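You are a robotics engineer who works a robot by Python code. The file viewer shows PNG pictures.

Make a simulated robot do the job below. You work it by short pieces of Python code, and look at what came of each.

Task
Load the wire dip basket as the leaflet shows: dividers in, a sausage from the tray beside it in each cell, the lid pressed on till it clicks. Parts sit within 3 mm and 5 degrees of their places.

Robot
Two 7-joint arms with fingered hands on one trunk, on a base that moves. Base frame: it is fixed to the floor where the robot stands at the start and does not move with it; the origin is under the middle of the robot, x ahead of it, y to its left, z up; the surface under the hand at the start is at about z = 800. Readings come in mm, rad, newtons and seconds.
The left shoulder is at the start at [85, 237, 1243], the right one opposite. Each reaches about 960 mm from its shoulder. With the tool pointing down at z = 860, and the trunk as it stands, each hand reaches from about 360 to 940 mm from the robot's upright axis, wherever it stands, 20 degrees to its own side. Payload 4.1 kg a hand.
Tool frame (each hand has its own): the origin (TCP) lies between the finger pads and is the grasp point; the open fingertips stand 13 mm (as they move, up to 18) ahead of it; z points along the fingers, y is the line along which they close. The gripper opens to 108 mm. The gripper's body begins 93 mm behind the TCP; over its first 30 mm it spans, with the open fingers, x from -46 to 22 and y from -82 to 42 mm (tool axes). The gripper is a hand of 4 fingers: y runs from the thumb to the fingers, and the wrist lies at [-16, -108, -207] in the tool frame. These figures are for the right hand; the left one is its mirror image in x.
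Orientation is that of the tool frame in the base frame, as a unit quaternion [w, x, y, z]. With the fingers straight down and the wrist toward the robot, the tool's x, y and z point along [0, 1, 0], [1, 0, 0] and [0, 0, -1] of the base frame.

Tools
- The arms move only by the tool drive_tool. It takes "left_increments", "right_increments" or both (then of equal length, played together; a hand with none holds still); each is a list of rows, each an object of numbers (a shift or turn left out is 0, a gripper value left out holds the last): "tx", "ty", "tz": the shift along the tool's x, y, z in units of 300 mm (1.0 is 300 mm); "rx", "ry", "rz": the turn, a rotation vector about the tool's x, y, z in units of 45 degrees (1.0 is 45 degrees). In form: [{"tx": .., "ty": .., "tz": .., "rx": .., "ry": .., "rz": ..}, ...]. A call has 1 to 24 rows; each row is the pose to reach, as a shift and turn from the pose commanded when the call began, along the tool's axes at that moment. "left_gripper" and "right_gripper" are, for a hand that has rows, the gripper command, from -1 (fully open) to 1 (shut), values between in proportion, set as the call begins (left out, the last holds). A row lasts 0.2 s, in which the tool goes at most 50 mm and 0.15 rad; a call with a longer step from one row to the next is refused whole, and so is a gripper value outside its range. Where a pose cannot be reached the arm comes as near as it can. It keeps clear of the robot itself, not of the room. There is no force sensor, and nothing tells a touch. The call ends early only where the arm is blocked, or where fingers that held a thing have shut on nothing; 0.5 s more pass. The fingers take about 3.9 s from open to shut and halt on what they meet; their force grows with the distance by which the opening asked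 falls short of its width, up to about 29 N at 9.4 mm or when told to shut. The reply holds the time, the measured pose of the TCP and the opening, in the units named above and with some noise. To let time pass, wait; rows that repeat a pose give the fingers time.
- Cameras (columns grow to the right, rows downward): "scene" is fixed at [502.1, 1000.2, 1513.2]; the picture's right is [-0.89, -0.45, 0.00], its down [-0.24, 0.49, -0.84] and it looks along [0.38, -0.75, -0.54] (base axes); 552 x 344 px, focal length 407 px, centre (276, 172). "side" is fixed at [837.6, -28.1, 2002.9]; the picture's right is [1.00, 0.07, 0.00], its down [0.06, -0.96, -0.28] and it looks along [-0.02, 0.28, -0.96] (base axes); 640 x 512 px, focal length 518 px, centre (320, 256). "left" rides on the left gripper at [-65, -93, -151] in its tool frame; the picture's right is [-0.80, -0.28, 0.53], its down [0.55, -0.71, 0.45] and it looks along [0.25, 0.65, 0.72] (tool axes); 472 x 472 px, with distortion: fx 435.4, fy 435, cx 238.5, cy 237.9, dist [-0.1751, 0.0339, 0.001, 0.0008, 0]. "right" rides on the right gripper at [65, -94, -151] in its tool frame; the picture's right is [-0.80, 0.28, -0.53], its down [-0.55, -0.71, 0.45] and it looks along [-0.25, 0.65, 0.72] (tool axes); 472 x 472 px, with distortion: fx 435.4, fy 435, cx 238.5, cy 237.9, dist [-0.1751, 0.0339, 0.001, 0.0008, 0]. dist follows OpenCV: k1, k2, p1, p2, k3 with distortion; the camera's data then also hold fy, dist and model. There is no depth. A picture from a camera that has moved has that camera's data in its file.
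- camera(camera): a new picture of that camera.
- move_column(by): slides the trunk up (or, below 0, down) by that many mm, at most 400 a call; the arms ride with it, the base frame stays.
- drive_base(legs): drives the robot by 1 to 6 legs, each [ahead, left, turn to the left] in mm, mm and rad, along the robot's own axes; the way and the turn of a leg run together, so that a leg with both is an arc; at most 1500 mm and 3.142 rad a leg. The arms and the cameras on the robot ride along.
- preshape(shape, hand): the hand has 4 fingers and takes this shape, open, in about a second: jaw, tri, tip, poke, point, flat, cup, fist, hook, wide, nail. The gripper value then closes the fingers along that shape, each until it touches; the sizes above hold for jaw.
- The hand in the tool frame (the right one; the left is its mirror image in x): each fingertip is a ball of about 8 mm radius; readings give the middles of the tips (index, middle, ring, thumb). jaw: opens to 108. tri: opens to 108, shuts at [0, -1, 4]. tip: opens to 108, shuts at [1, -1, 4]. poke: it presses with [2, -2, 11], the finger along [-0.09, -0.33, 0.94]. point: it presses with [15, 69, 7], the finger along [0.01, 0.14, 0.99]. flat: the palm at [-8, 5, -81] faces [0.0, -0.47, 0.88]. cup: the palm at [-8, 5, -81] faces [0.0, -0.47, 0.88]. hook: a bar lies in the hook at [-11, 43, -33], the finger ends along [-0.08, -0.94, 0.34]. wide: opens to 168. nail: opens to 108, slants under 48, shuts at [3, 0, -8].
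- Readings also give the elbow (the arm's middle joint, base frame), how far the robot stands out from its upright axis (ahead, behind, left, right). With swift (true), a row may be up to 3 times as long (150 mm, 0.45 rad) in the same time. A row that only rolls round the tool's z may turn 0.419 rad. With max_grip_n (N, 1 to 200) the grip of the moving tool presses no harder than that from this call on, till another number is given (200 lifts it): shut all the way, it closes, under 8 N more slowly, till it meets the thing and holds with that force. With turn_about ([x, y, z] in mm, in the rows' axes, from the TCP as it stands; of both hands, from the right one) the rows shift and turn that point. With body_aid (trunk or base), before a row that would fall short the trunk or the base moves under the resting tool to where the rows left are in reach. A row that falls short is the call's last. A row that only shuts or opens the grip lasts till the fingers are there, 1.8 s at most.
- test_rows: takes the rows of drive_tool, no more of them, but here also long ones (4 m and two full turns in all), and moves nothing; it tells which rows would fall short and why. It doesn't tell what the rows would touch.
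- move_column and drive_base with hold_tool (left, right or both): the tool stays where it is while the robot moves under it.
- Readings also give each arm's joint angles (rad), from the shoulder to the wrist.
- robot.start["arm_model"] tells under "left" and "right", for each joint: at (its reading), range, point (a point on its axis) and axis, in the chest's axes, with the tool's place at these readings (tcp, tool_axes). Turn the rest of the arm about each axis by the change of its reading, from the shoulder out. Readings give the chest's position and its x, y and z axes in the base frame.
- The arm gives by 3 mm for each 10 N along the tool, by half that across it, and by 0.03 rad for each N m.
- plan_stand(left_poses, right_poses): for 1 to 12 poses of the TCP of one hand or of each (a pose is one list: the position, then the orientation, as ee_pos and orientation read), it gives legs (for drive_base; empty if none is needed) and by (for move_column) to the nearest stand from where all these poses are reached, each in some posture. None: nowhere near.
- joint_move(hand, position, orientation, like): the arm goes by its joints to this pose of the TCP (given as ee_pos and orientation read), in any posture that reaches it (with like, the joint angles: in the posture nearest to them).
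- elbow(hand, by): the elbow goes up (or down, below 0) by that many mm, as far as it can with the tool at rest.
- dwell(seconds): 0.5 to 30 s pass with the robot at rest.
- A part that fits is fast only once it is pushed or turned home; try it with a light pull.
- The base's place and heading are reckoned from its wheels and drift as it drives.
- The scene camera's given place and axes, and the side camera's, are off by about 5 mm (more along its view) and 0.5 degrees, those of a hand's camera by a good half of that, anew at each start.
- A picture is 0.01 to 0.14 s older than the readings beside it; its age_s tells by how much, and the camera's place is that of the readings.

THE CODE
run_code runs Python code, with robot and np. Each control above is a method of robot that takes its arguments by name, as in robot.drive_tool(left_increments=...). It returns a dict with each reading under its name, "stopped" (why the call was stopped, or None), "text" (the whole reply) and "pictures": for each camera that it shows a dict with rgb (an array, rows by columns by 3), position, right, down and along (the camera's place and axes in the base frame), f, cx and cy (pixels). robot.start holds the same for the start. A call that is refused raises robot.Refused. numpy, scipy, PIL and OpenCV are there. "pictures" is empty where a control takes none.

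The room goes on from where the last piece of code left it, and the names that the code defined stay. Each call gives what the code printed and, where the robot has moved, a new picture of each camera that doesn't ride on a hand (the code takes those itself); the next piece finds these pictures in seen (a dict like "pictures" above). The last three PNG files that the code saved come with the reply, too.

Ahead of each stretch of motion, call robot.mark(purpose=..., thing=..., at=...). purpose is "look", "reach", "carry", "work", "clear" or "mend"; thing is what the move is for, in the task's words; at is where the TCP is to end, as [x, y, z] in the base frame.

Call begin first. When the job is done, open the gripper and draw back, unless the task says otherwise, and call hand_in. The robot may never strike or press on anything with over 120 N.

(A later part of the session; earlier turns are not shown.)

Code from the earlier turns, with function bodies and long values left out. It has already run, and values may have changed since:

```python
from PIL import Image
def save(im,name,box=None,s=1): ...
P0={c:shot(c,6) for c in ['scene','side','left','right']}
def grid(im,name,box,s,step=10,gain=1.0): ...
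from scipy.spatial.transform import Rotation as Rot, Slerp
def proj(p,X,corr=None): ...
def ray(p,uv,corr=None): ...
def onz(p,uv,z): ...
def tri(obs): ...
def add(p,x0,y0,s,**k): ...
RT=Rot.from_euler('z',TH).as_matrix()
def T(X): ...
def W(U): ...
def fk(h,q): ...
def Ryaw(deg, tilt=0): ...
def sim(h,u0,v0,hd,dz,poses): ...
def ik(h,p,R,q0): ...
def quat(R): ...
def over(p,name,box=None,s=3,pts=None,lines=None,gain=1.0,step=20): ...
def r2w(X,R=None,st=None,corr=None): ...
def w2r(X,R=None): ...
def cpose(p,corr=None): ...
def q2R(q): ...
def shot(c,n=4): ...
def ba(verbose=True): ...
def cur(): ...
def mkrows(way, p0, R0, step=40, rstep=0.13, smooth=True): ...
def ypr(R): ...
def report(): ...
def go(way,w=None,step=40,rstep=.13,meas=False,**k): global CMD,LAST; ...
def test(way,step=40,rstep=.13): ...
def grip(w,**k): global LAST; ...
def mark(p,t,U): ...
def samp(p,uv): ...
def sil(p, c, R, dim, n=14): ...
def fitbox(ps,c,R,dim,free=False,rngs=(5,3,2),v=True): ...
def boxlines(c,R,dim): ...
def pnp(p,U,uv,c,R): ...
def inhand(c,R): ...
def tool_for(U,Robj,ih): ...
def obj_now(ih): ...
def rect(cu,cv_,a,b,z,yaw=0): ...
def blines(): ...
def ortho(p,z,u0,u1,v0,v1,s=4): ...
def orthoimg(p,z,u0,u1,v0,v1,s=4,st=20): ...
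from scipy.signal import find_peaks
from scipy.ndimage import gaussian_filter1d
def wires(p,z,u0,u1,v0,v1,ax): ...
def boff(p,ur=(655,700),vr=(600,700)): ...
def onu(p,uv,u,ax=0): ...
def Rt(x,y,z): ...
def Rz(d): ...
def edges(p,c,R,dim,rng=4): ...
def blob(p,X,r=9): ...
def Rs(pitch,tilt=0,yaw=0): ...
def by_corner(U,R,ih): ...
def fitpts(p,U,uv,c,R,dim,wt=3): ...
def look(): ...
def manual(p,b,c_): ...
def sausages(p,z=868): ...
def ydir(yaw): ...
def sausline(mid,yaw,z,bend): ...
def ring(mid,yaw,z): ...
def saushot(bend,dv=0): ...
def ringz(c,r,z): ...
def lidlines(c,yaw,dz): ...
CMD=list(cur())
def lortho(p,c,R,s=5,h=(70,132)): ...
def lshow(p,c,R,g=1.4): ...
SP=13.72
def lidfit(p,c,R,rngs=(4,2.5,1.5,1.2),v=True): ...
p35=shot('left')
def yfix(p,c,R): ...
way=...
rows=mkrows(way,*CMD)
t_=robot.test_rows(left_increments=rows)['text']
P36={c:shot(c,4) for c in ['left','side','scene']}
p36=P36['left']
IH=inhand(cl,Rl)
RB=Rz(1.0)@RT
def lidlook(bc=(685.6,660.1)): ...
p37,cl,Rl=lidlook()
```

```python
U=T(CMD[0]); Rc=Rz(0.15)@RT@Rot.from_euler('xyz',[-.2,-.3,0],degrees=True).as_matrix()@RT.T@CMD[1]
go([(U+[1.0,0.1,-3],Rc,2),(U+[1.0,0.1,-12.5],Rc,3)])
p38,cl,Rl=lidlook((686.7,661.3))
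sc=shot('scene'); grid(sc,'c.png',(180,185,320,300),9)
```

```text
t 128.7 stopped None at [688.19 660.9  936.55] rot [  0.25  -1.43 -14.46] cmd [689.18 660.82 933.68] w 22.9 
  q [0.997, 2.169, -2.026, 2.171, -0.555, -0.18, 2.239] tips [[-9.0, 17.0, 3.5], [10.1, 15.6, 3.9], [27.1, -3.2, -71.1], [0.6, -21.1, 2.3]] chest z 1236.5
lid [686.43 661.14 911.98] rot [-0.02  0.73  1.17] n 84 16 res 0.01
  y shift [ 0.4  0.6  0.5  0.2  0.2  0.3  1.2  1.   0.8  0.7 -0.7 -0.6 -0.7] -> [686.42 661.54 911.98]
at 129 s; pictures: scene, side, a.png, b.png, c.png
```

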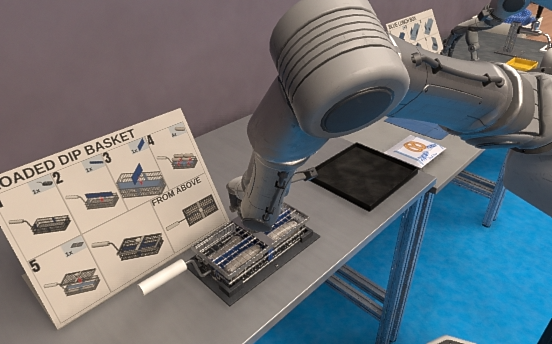

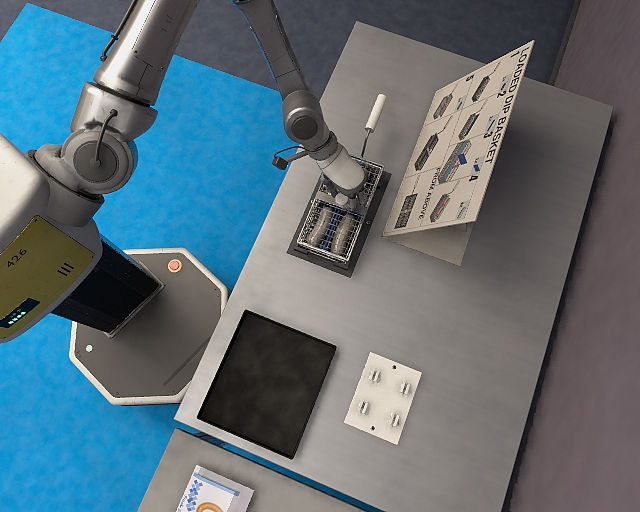

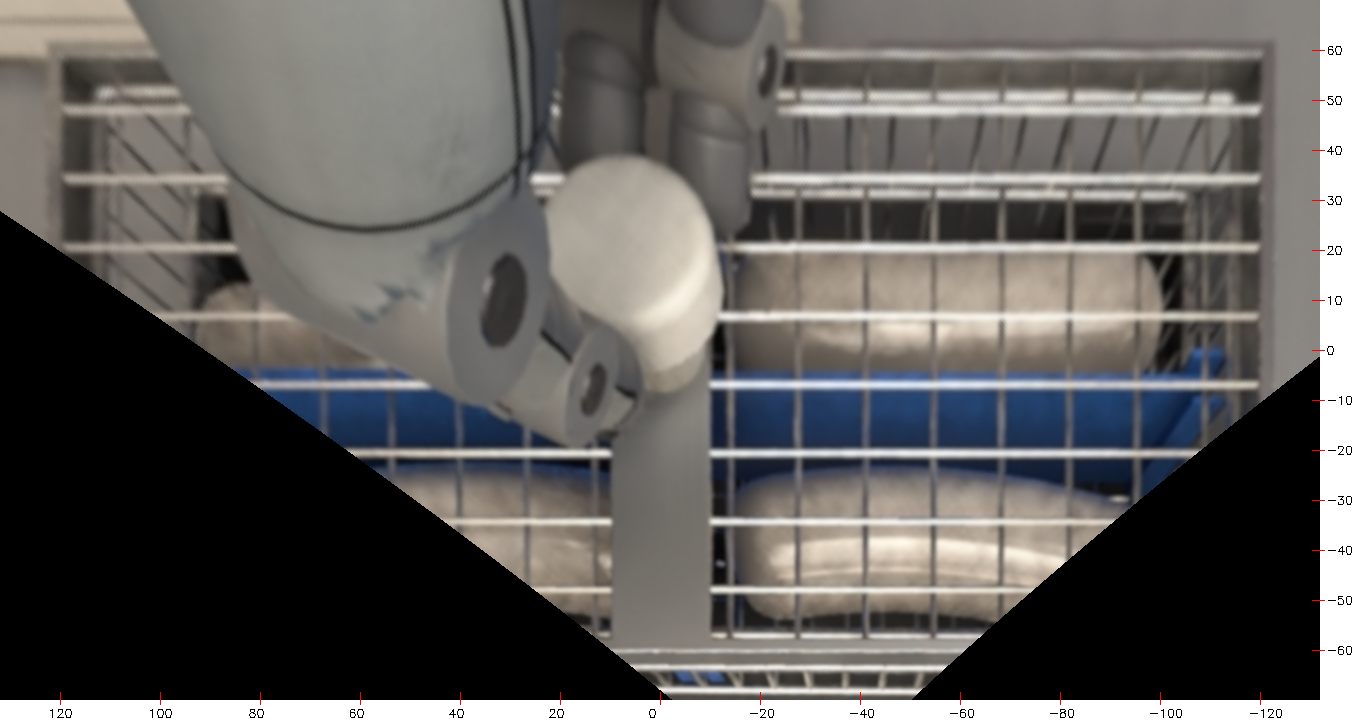

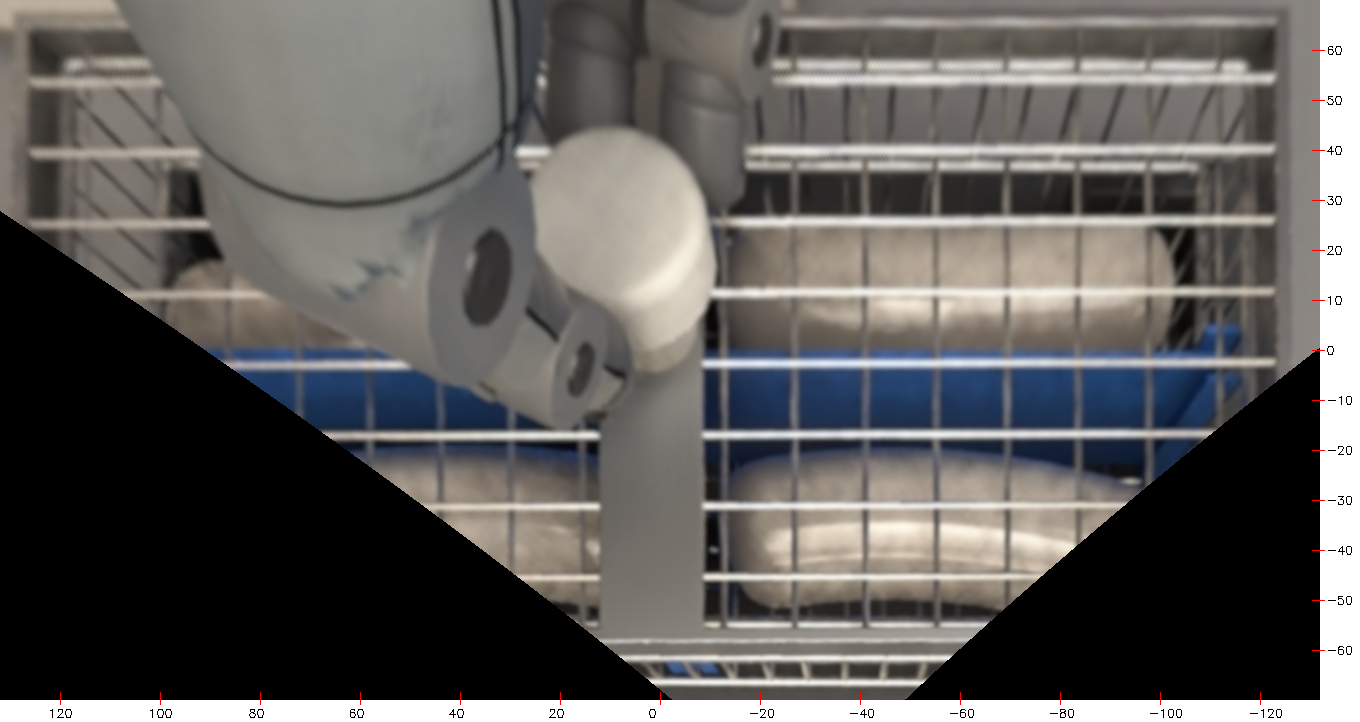

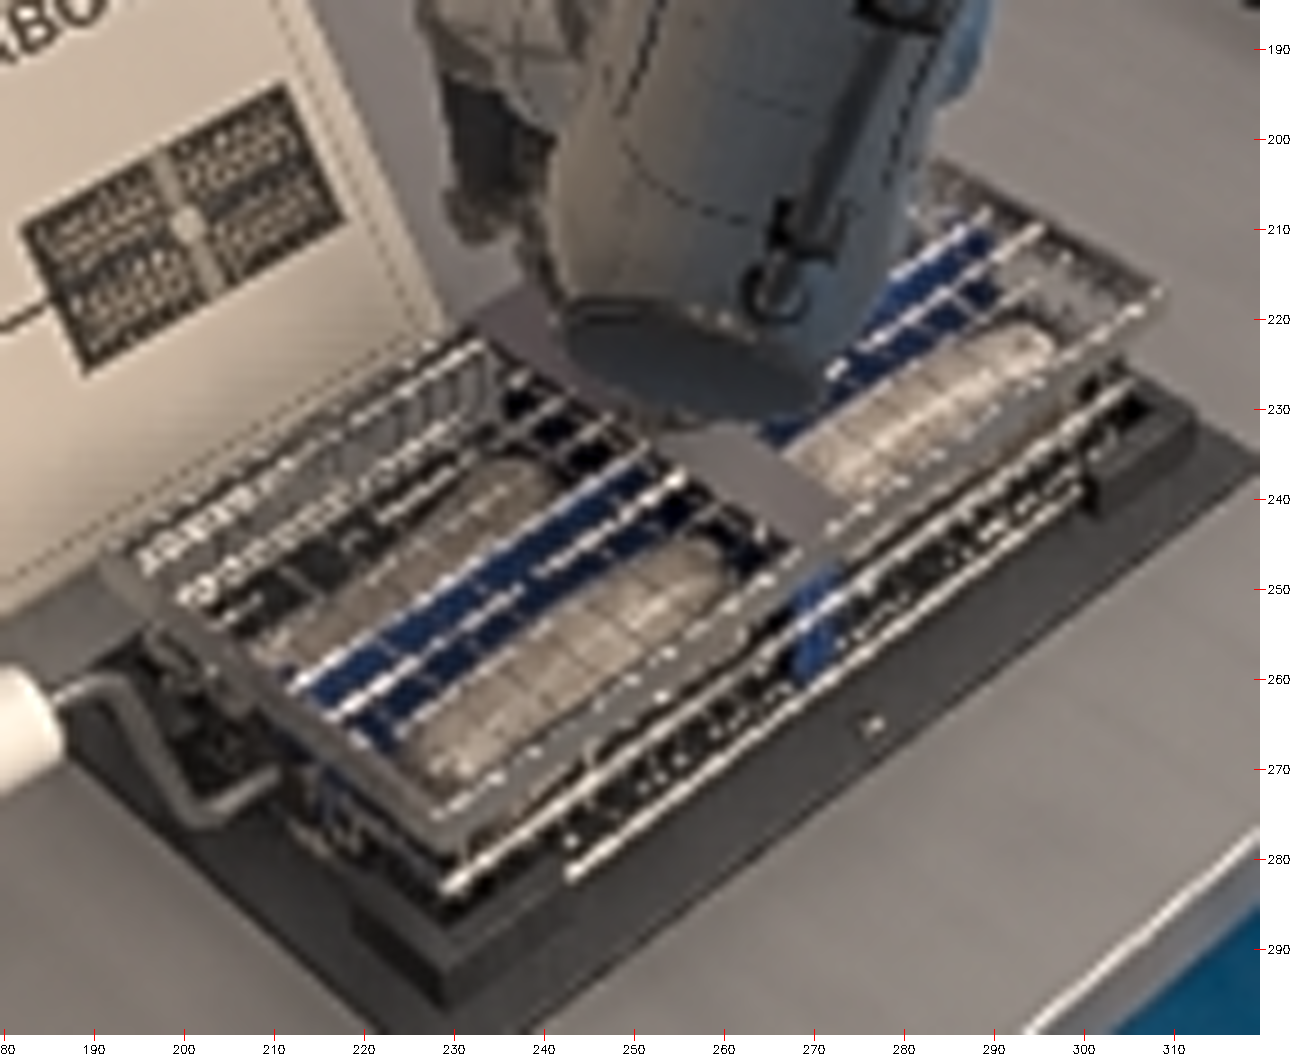

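```python
U=T(CMD[0]); U38=U.copy()
mark('work','lid',U+[0,0,-9])
go([(U+[0,0,-9],Rc,1.5)],max_grip_n=24)
p39,cl,Rl=lidlook((686.7,661.3))
def gapm(p,c,R):
    out=[]
    for y0,y1 in[(-108,-100),(-38,-30),(103,108)]:
        s=np.arange(42,58,.1); A,B=np.meshgrid(s,np.linspace(y0,y1,15),indexing='ij'); g=samp(p,proj(p,c+np.stack([A,B,0*A],-1)@R.T)).mean((1,2))
        k,_=find_peaks(g,prominence=10); out.append(s[k].round(1))
    print('far rim in lid plane',out)
gapm(p39,cl,Rl)
```

```text
t 130.4 stopped None at [687.41 661.7  934.05] rot [  0.51  -1.44 -14.61] cmd [689.18 660.82 924.68] w 20.9 
  q [1.011, 2.161, -2.044, 2.162, -0.565, -0.183, 2.248] tips [[-9.9, 16.5, 3.3], [9.1, 16.4, 3.9], [27.1, -3.2, -71.1], [1.2, -20.4, 2.0]] chest z 1236.0
lid [685.95 658.31 910.07] rot [-0.09  0.64  1.03] n 84 16 res 0.02
  y shift [ 0.5  0.6  0.5  0.3  0.3  0.3  1.3  1.2  1.1  1.  -0.5 -0.4 -0.6] -> [685.94 658.81 910.07]
far rim in lid plane [array([48. , 51.8]), array([48. , 52.1]), array([48. , 52.9])]
at 130 s; pictures: scene, side, a.png, b.png
```

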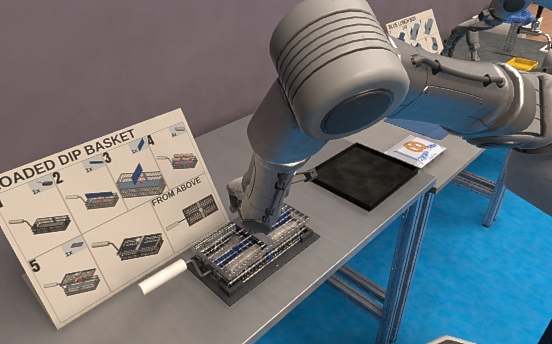

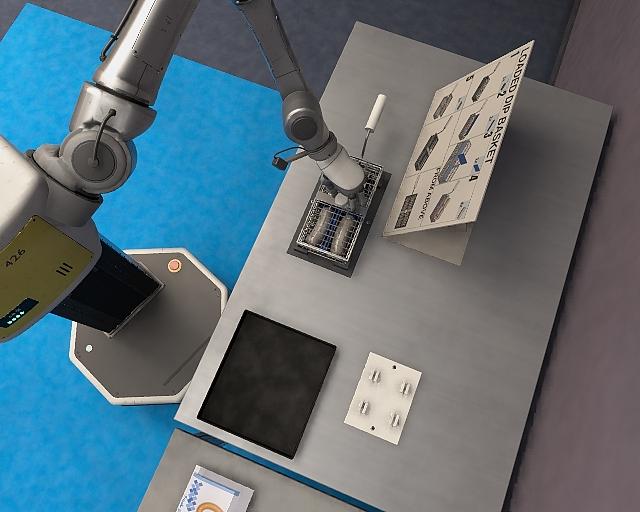

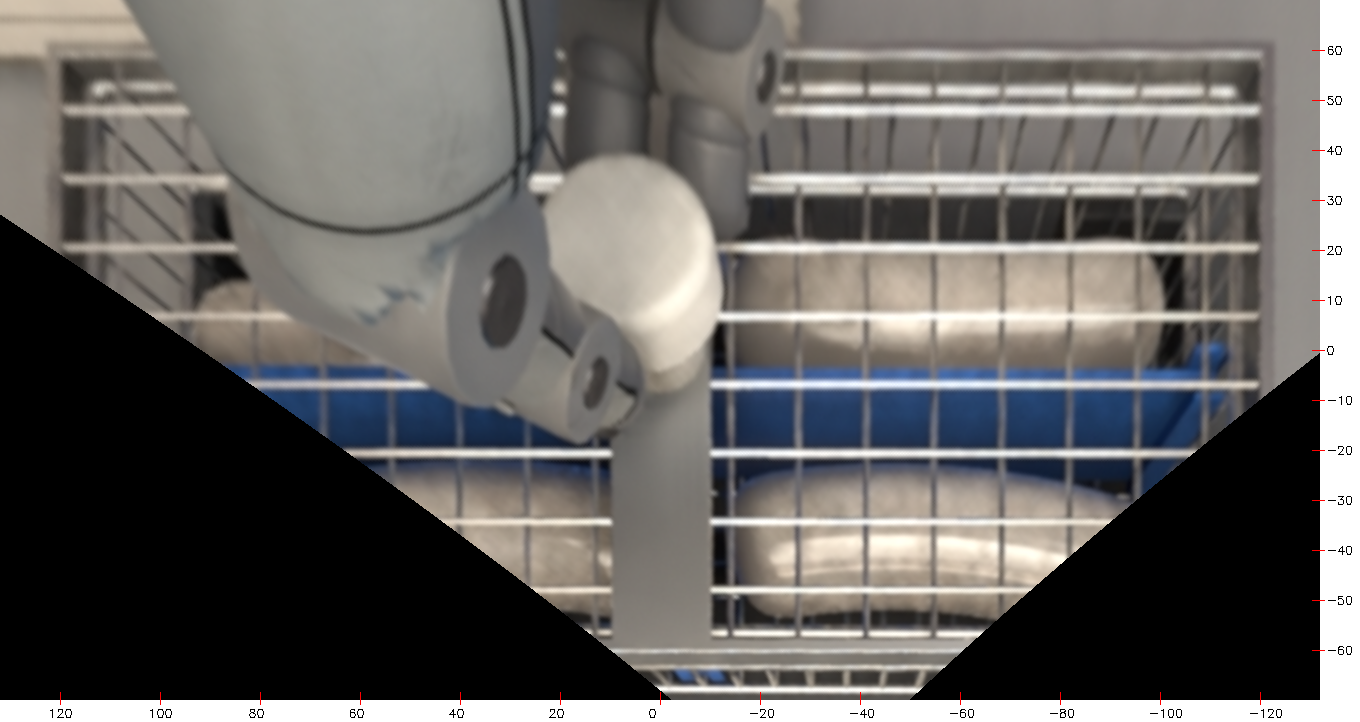

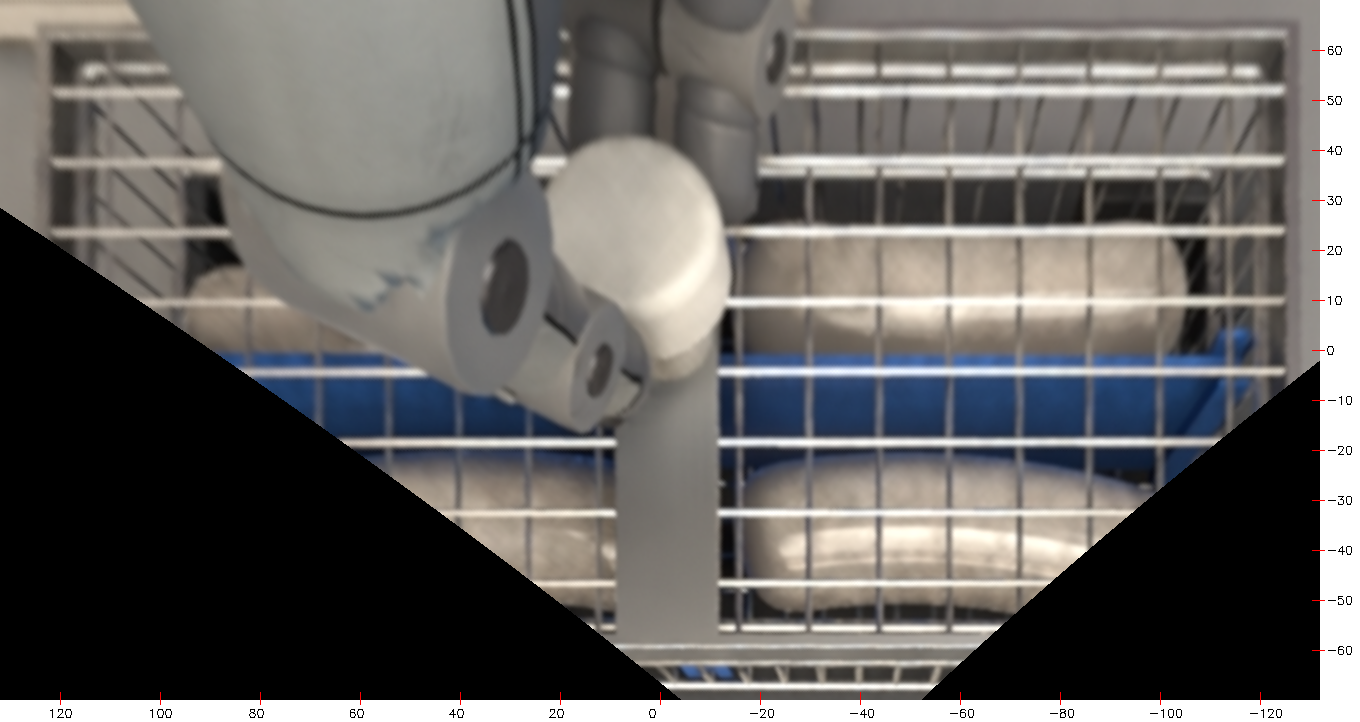

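```python
go([(U38+[0,0,-13],Rc,1.5)])
p40,cl,Rl=lidlook((686.7,661.3)) if False else (None,cl,Rl)
p40=shot('left'); cl,Rl=lidfit(p40,cl,Rl,rngs=(4,2,1.5,1.2)); cl=yfix(p40,cl,Rl); gapm(p40,cl,Rl)
Image.fromarray(lshow(p40,cl,Rl,1.1)).save('a.png')
sc40=shot('scene')
```

```text
t 131.5 stopped None at [687.06 661.8  933.55] rot [  0.5   -1.7  -14.62] cmd [689.18 660.82 920.68] w 21.0 
  q [1.031, 2.161, -2.065, 2.155, -0.586, -0.182, 2.262] tips [[-9.9, 16.5, 3.3], [9.1, 16.4, 3.9], [27.1, -3.2, -71.1], [1.2, -20.4, 2.0]] chest z 1236.8
lid [684.78 661.05 909.49] rot [0.02 0.48 1.06] n 84 16 res 0.01
  y shift [ 0.4  0.5  0.5  0.3  0.3  0.3  0.9  0.8  0.8  0.8 -0.6 -0.5 -0.8] -> [684.78 661.45 909.49]
far rim in lid plane [array([48. , 51.8]), array([48., 52.]), array([48. , 52.7])]
at 132 s; pictures: scene, side, a.png
```

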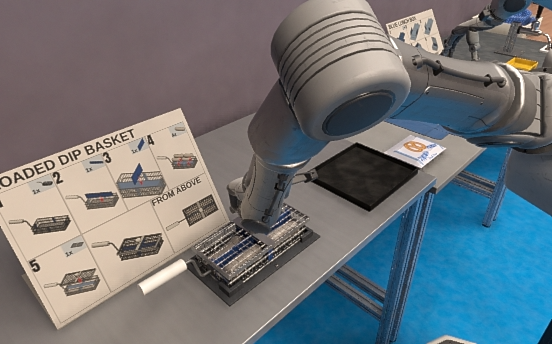

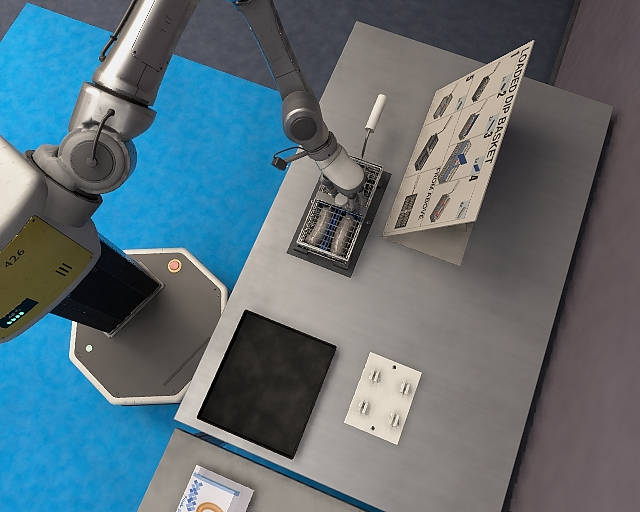

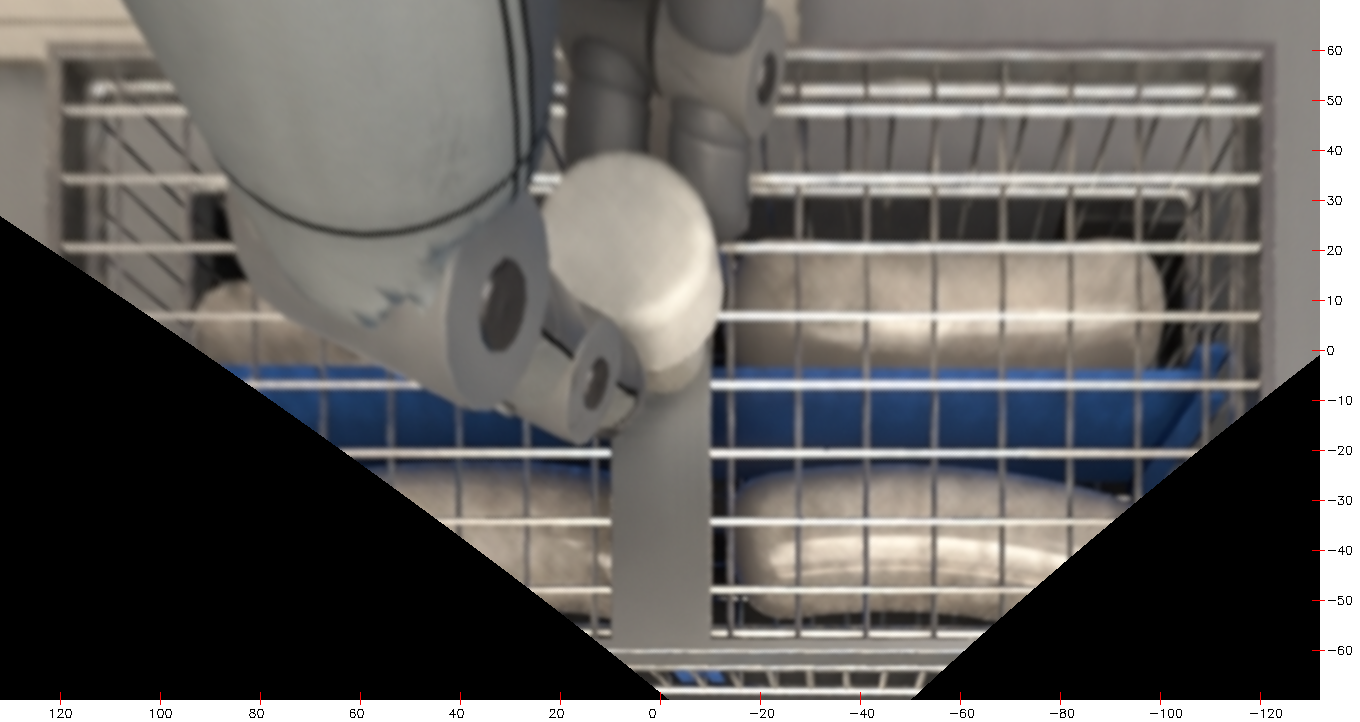

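```python
mark('work','lid',U38+[0,0,5.5])
go([(U38+[-.5,0,-1],Rc,4),(U38+[-.5,0,5.5],Rc,1.7)])
p41=shot('left'); c41,R41=lidfit(p41,cl+[0,0,3],Rl,rngs=(5,3,2,1.5,1.2)); c41=yfix(p41,c41,R41); gapm(p41,c41,R41)
Image.fromarray(lshow(p41,c41,R41,1.1)).save('a.png')
sc41=shot('scene')
save(np.vstack([sc40['rgb'][200:305,130:325],sc41['rgb'][200:305,130:325]]),'b.png',s=6)
```

```text
t 133.4 stopped None at [687.   661.36 938.65] rot [  0.27  -1.17 -14.61] cmd [688.68 660.82 939.18] w 18.9 
  q [0.984, 2.18, -2.009, 2.178, -0.541, -0.173, 2.227] tips [[-10.0, 16.4, 4.6], [9.6, 15.9, 3.0], [27.1, -3.2, -71.1], [0.5, -20.3, 2.7]] chest z 1235.8
lid [686.59 659.21 914.65] rot [-1.27  1.62  0.92] n 84 16 res 0.05
  y shift [ 0.4  0.5  0.5  0.2  0.2  0.2  1.2  1.1  1.1  1.1 -1.  -0.7 -1.2] -> [686.58 659.61 914.64]
far rim in lid plane [array([48. , 51.7]), array([48. , 52.1]), array([47.9, 52.7])]
at 133 s; pictures: scene, side, a.png, b.png
```

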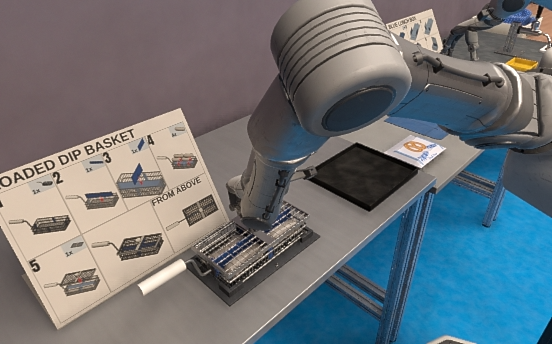

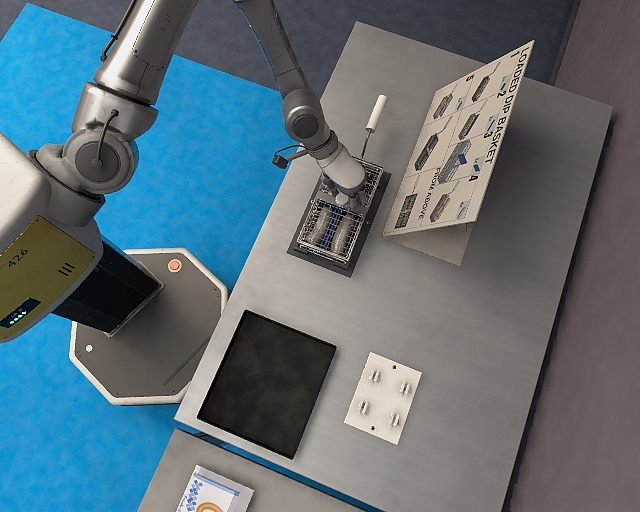

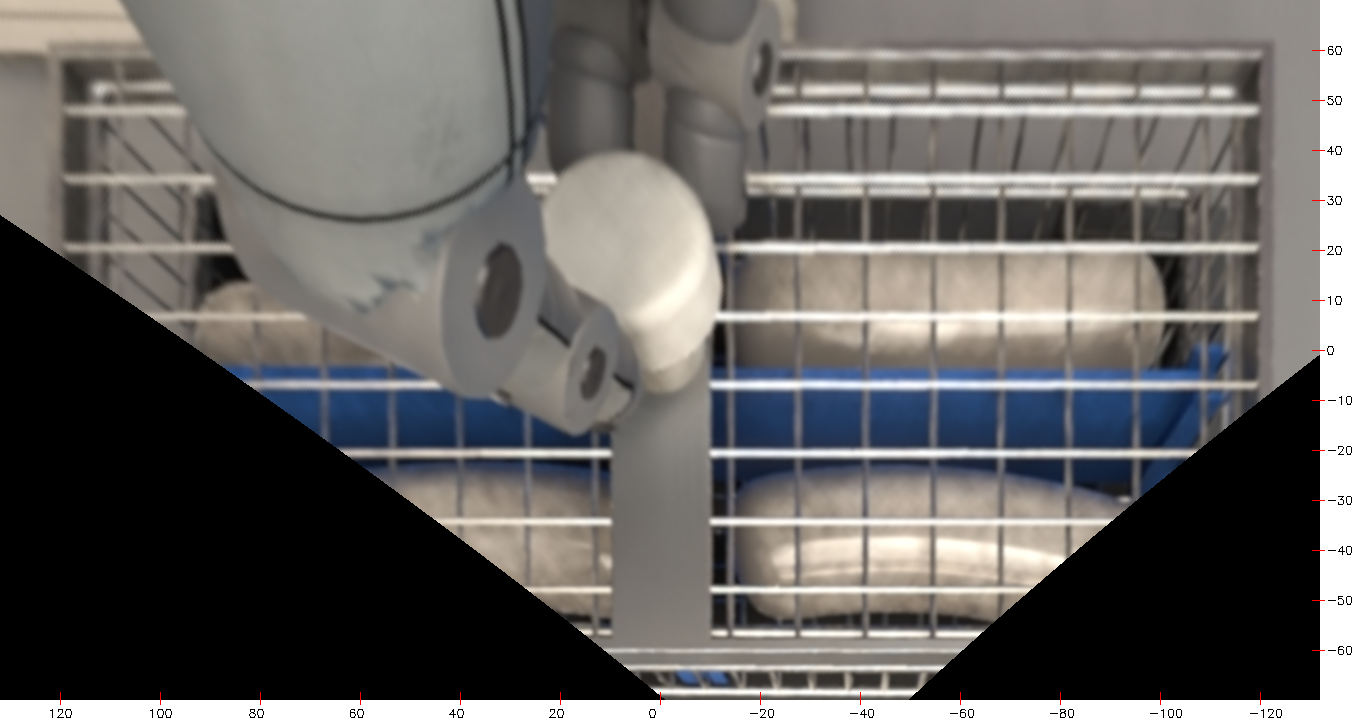

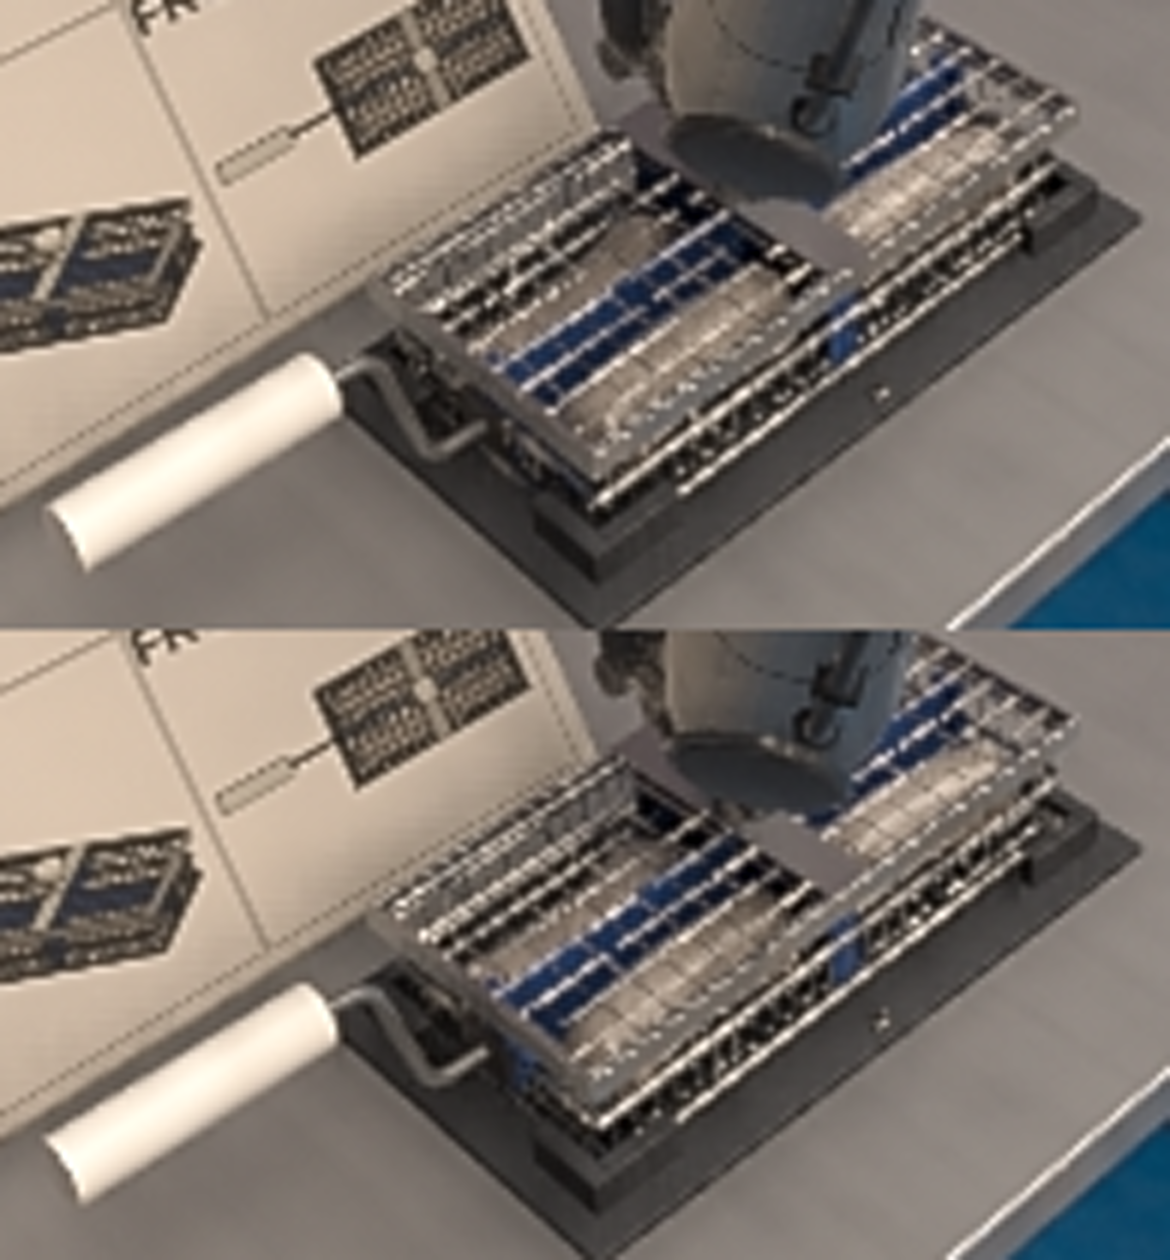

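```python
Rd=Rz(-0.6)@Rc; Ud=U38+[0,-0.5,-2.3]
mark('work','lid',Ud)
go([(Ud,Rd,2)])
way=[(Ud+[0,0,35],Rd,16),([700,650,1050],Rd,35)]
mark('clear','lid',way[-1][0])
grip(50)
rows=mkrows(way,*CMD); t_=robot.test_rows(left_increments=rows)['text']; assert 'every row is in reach' in t_,t_
go(way,w=108)
PF={c:shot(c,4) for c in ['left','side','scene']}
grid(PF['left'],'a.png',(100,220,472,472),3.5,20)
save(np.hstack([P0['side']['rgb'][85:285,280:400],PF['side']['rgb'][85:285,280:400]]),'b.png',s=5)
save(np.vstack([P0['scene']['rgb'][190:310,130:325],PF['scene']['rgb'][190:310,130:325]]),'c.png',s=5)
```

```text
t 134.7 stopped None at [687.79 661.51 934.75] rot [  0.22  -1.27 -15.12] cmd [689.18 660.32 931.38] w 18.8 
  q [1.023, 2.168, -2.047, 2.162, -0.572, -0.168, 2.244] tips [[-10.0, 16.4, 4.6], [11.1, 15.9, 4.3], [27.1, -3.2, -71.1], [0.5, -20.3, 2.7]] chest z 1234.8
t 136.3 stopped None at [687.38 659.81 932.25] rot [  0.17  -1.12 -15.12] cmd [689.18 660.32 931.38] w 50.5 
  q [1.026, 2.164, -2.056, 2.161, -0.578, -0.169, 2.248] tips [[-8.7, 31.3, 4.4], [10.2, 33.3, 3.7], [27.1, -8.2, -60.2], [2.5, -32.5, 3.8]] chest z 1235.3
t 137.9 stopped None at [ 697.    650.45 1054.04] rot [  0.22  -1.02 -15.12] cmd [ 700.  650. 1050.] w 103.8 
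  q [0.586, 2.412, -1.454, 2.278, -0.241, 0.003, 2.133] tips [[-8.7, 60.3, 4.2], [9.6, 60.9, 5.2], [27.1, -8.2, -60.2], [6.8, -60.4, 1.6]] chest z 1235.2
at 138 s; pictures: scene, side, a.png, b.png, c.png
```

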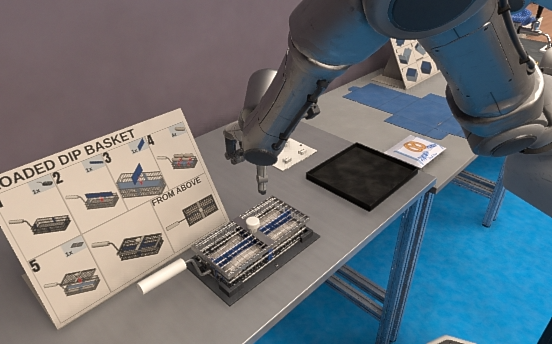

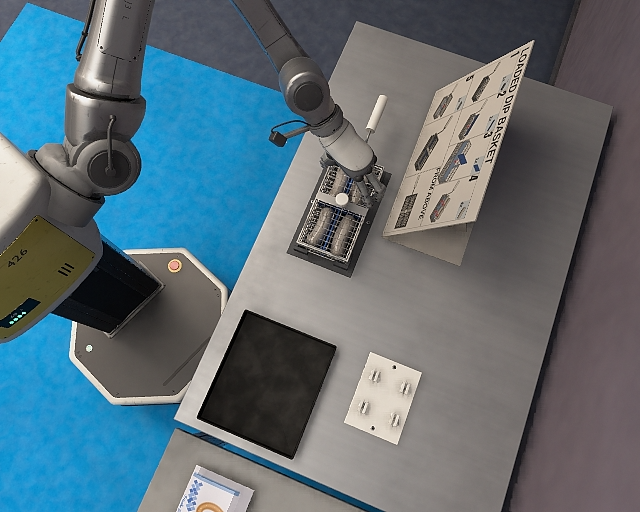

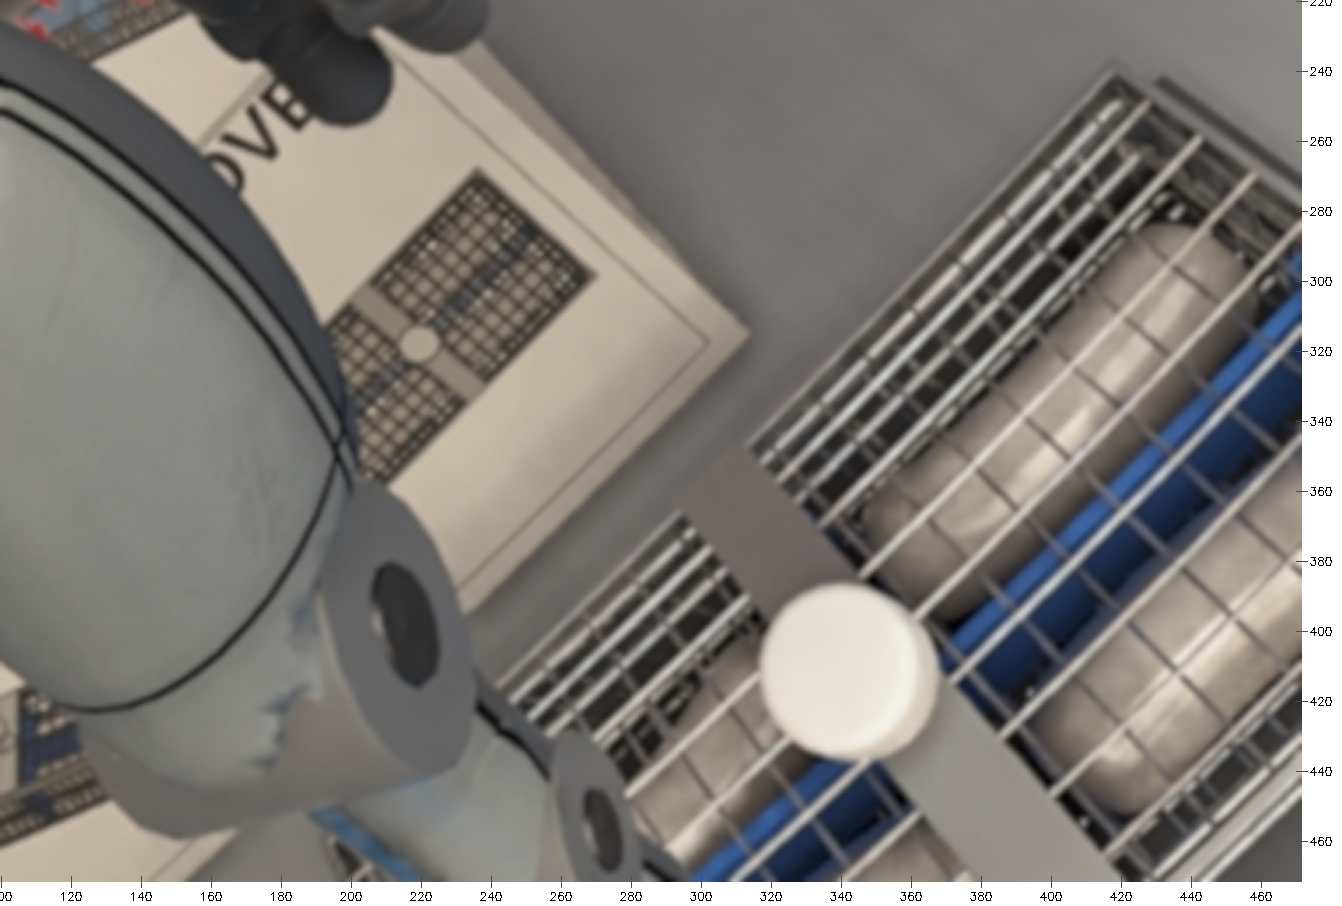

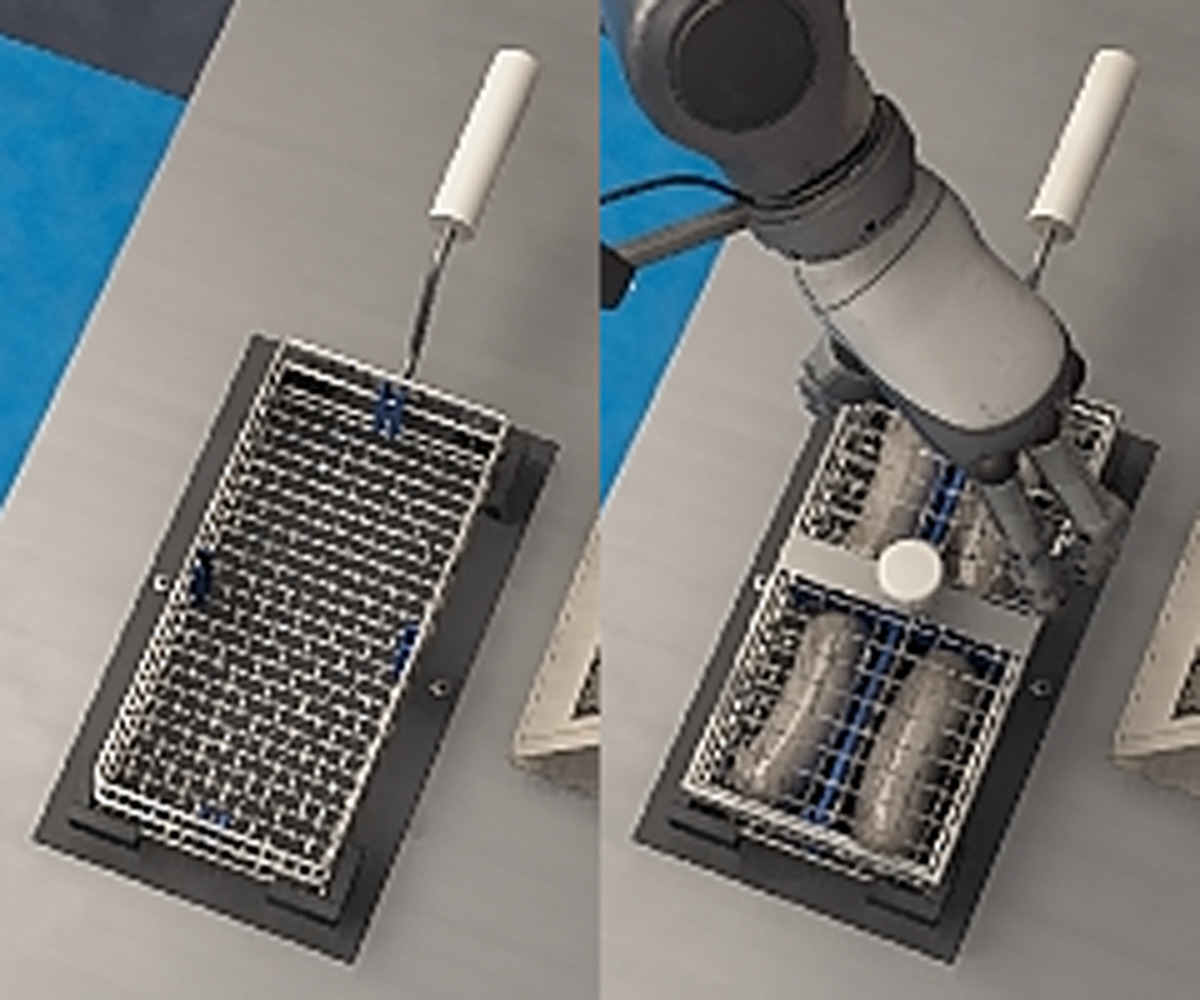

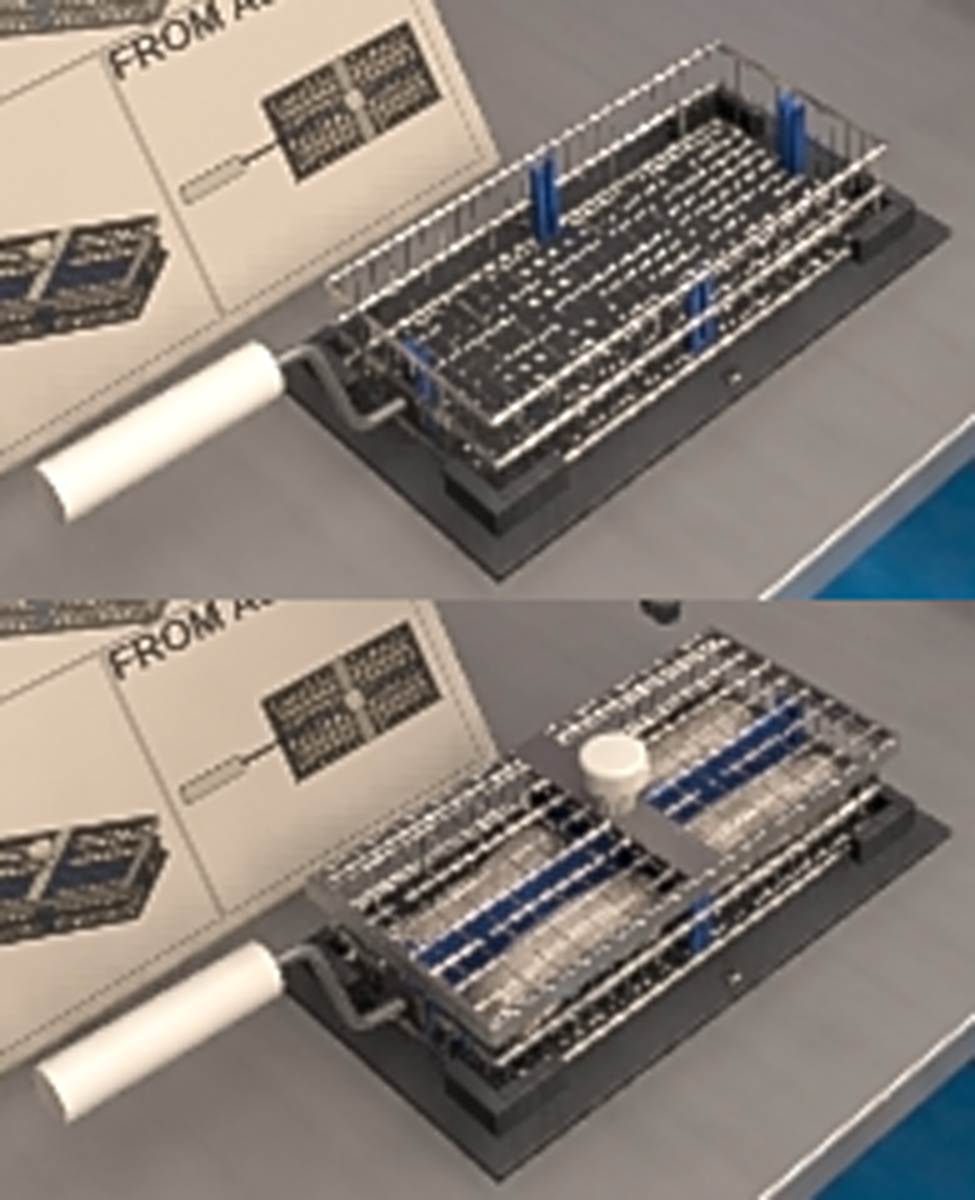

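Request:
hand_in()

```text
Handed in.
```

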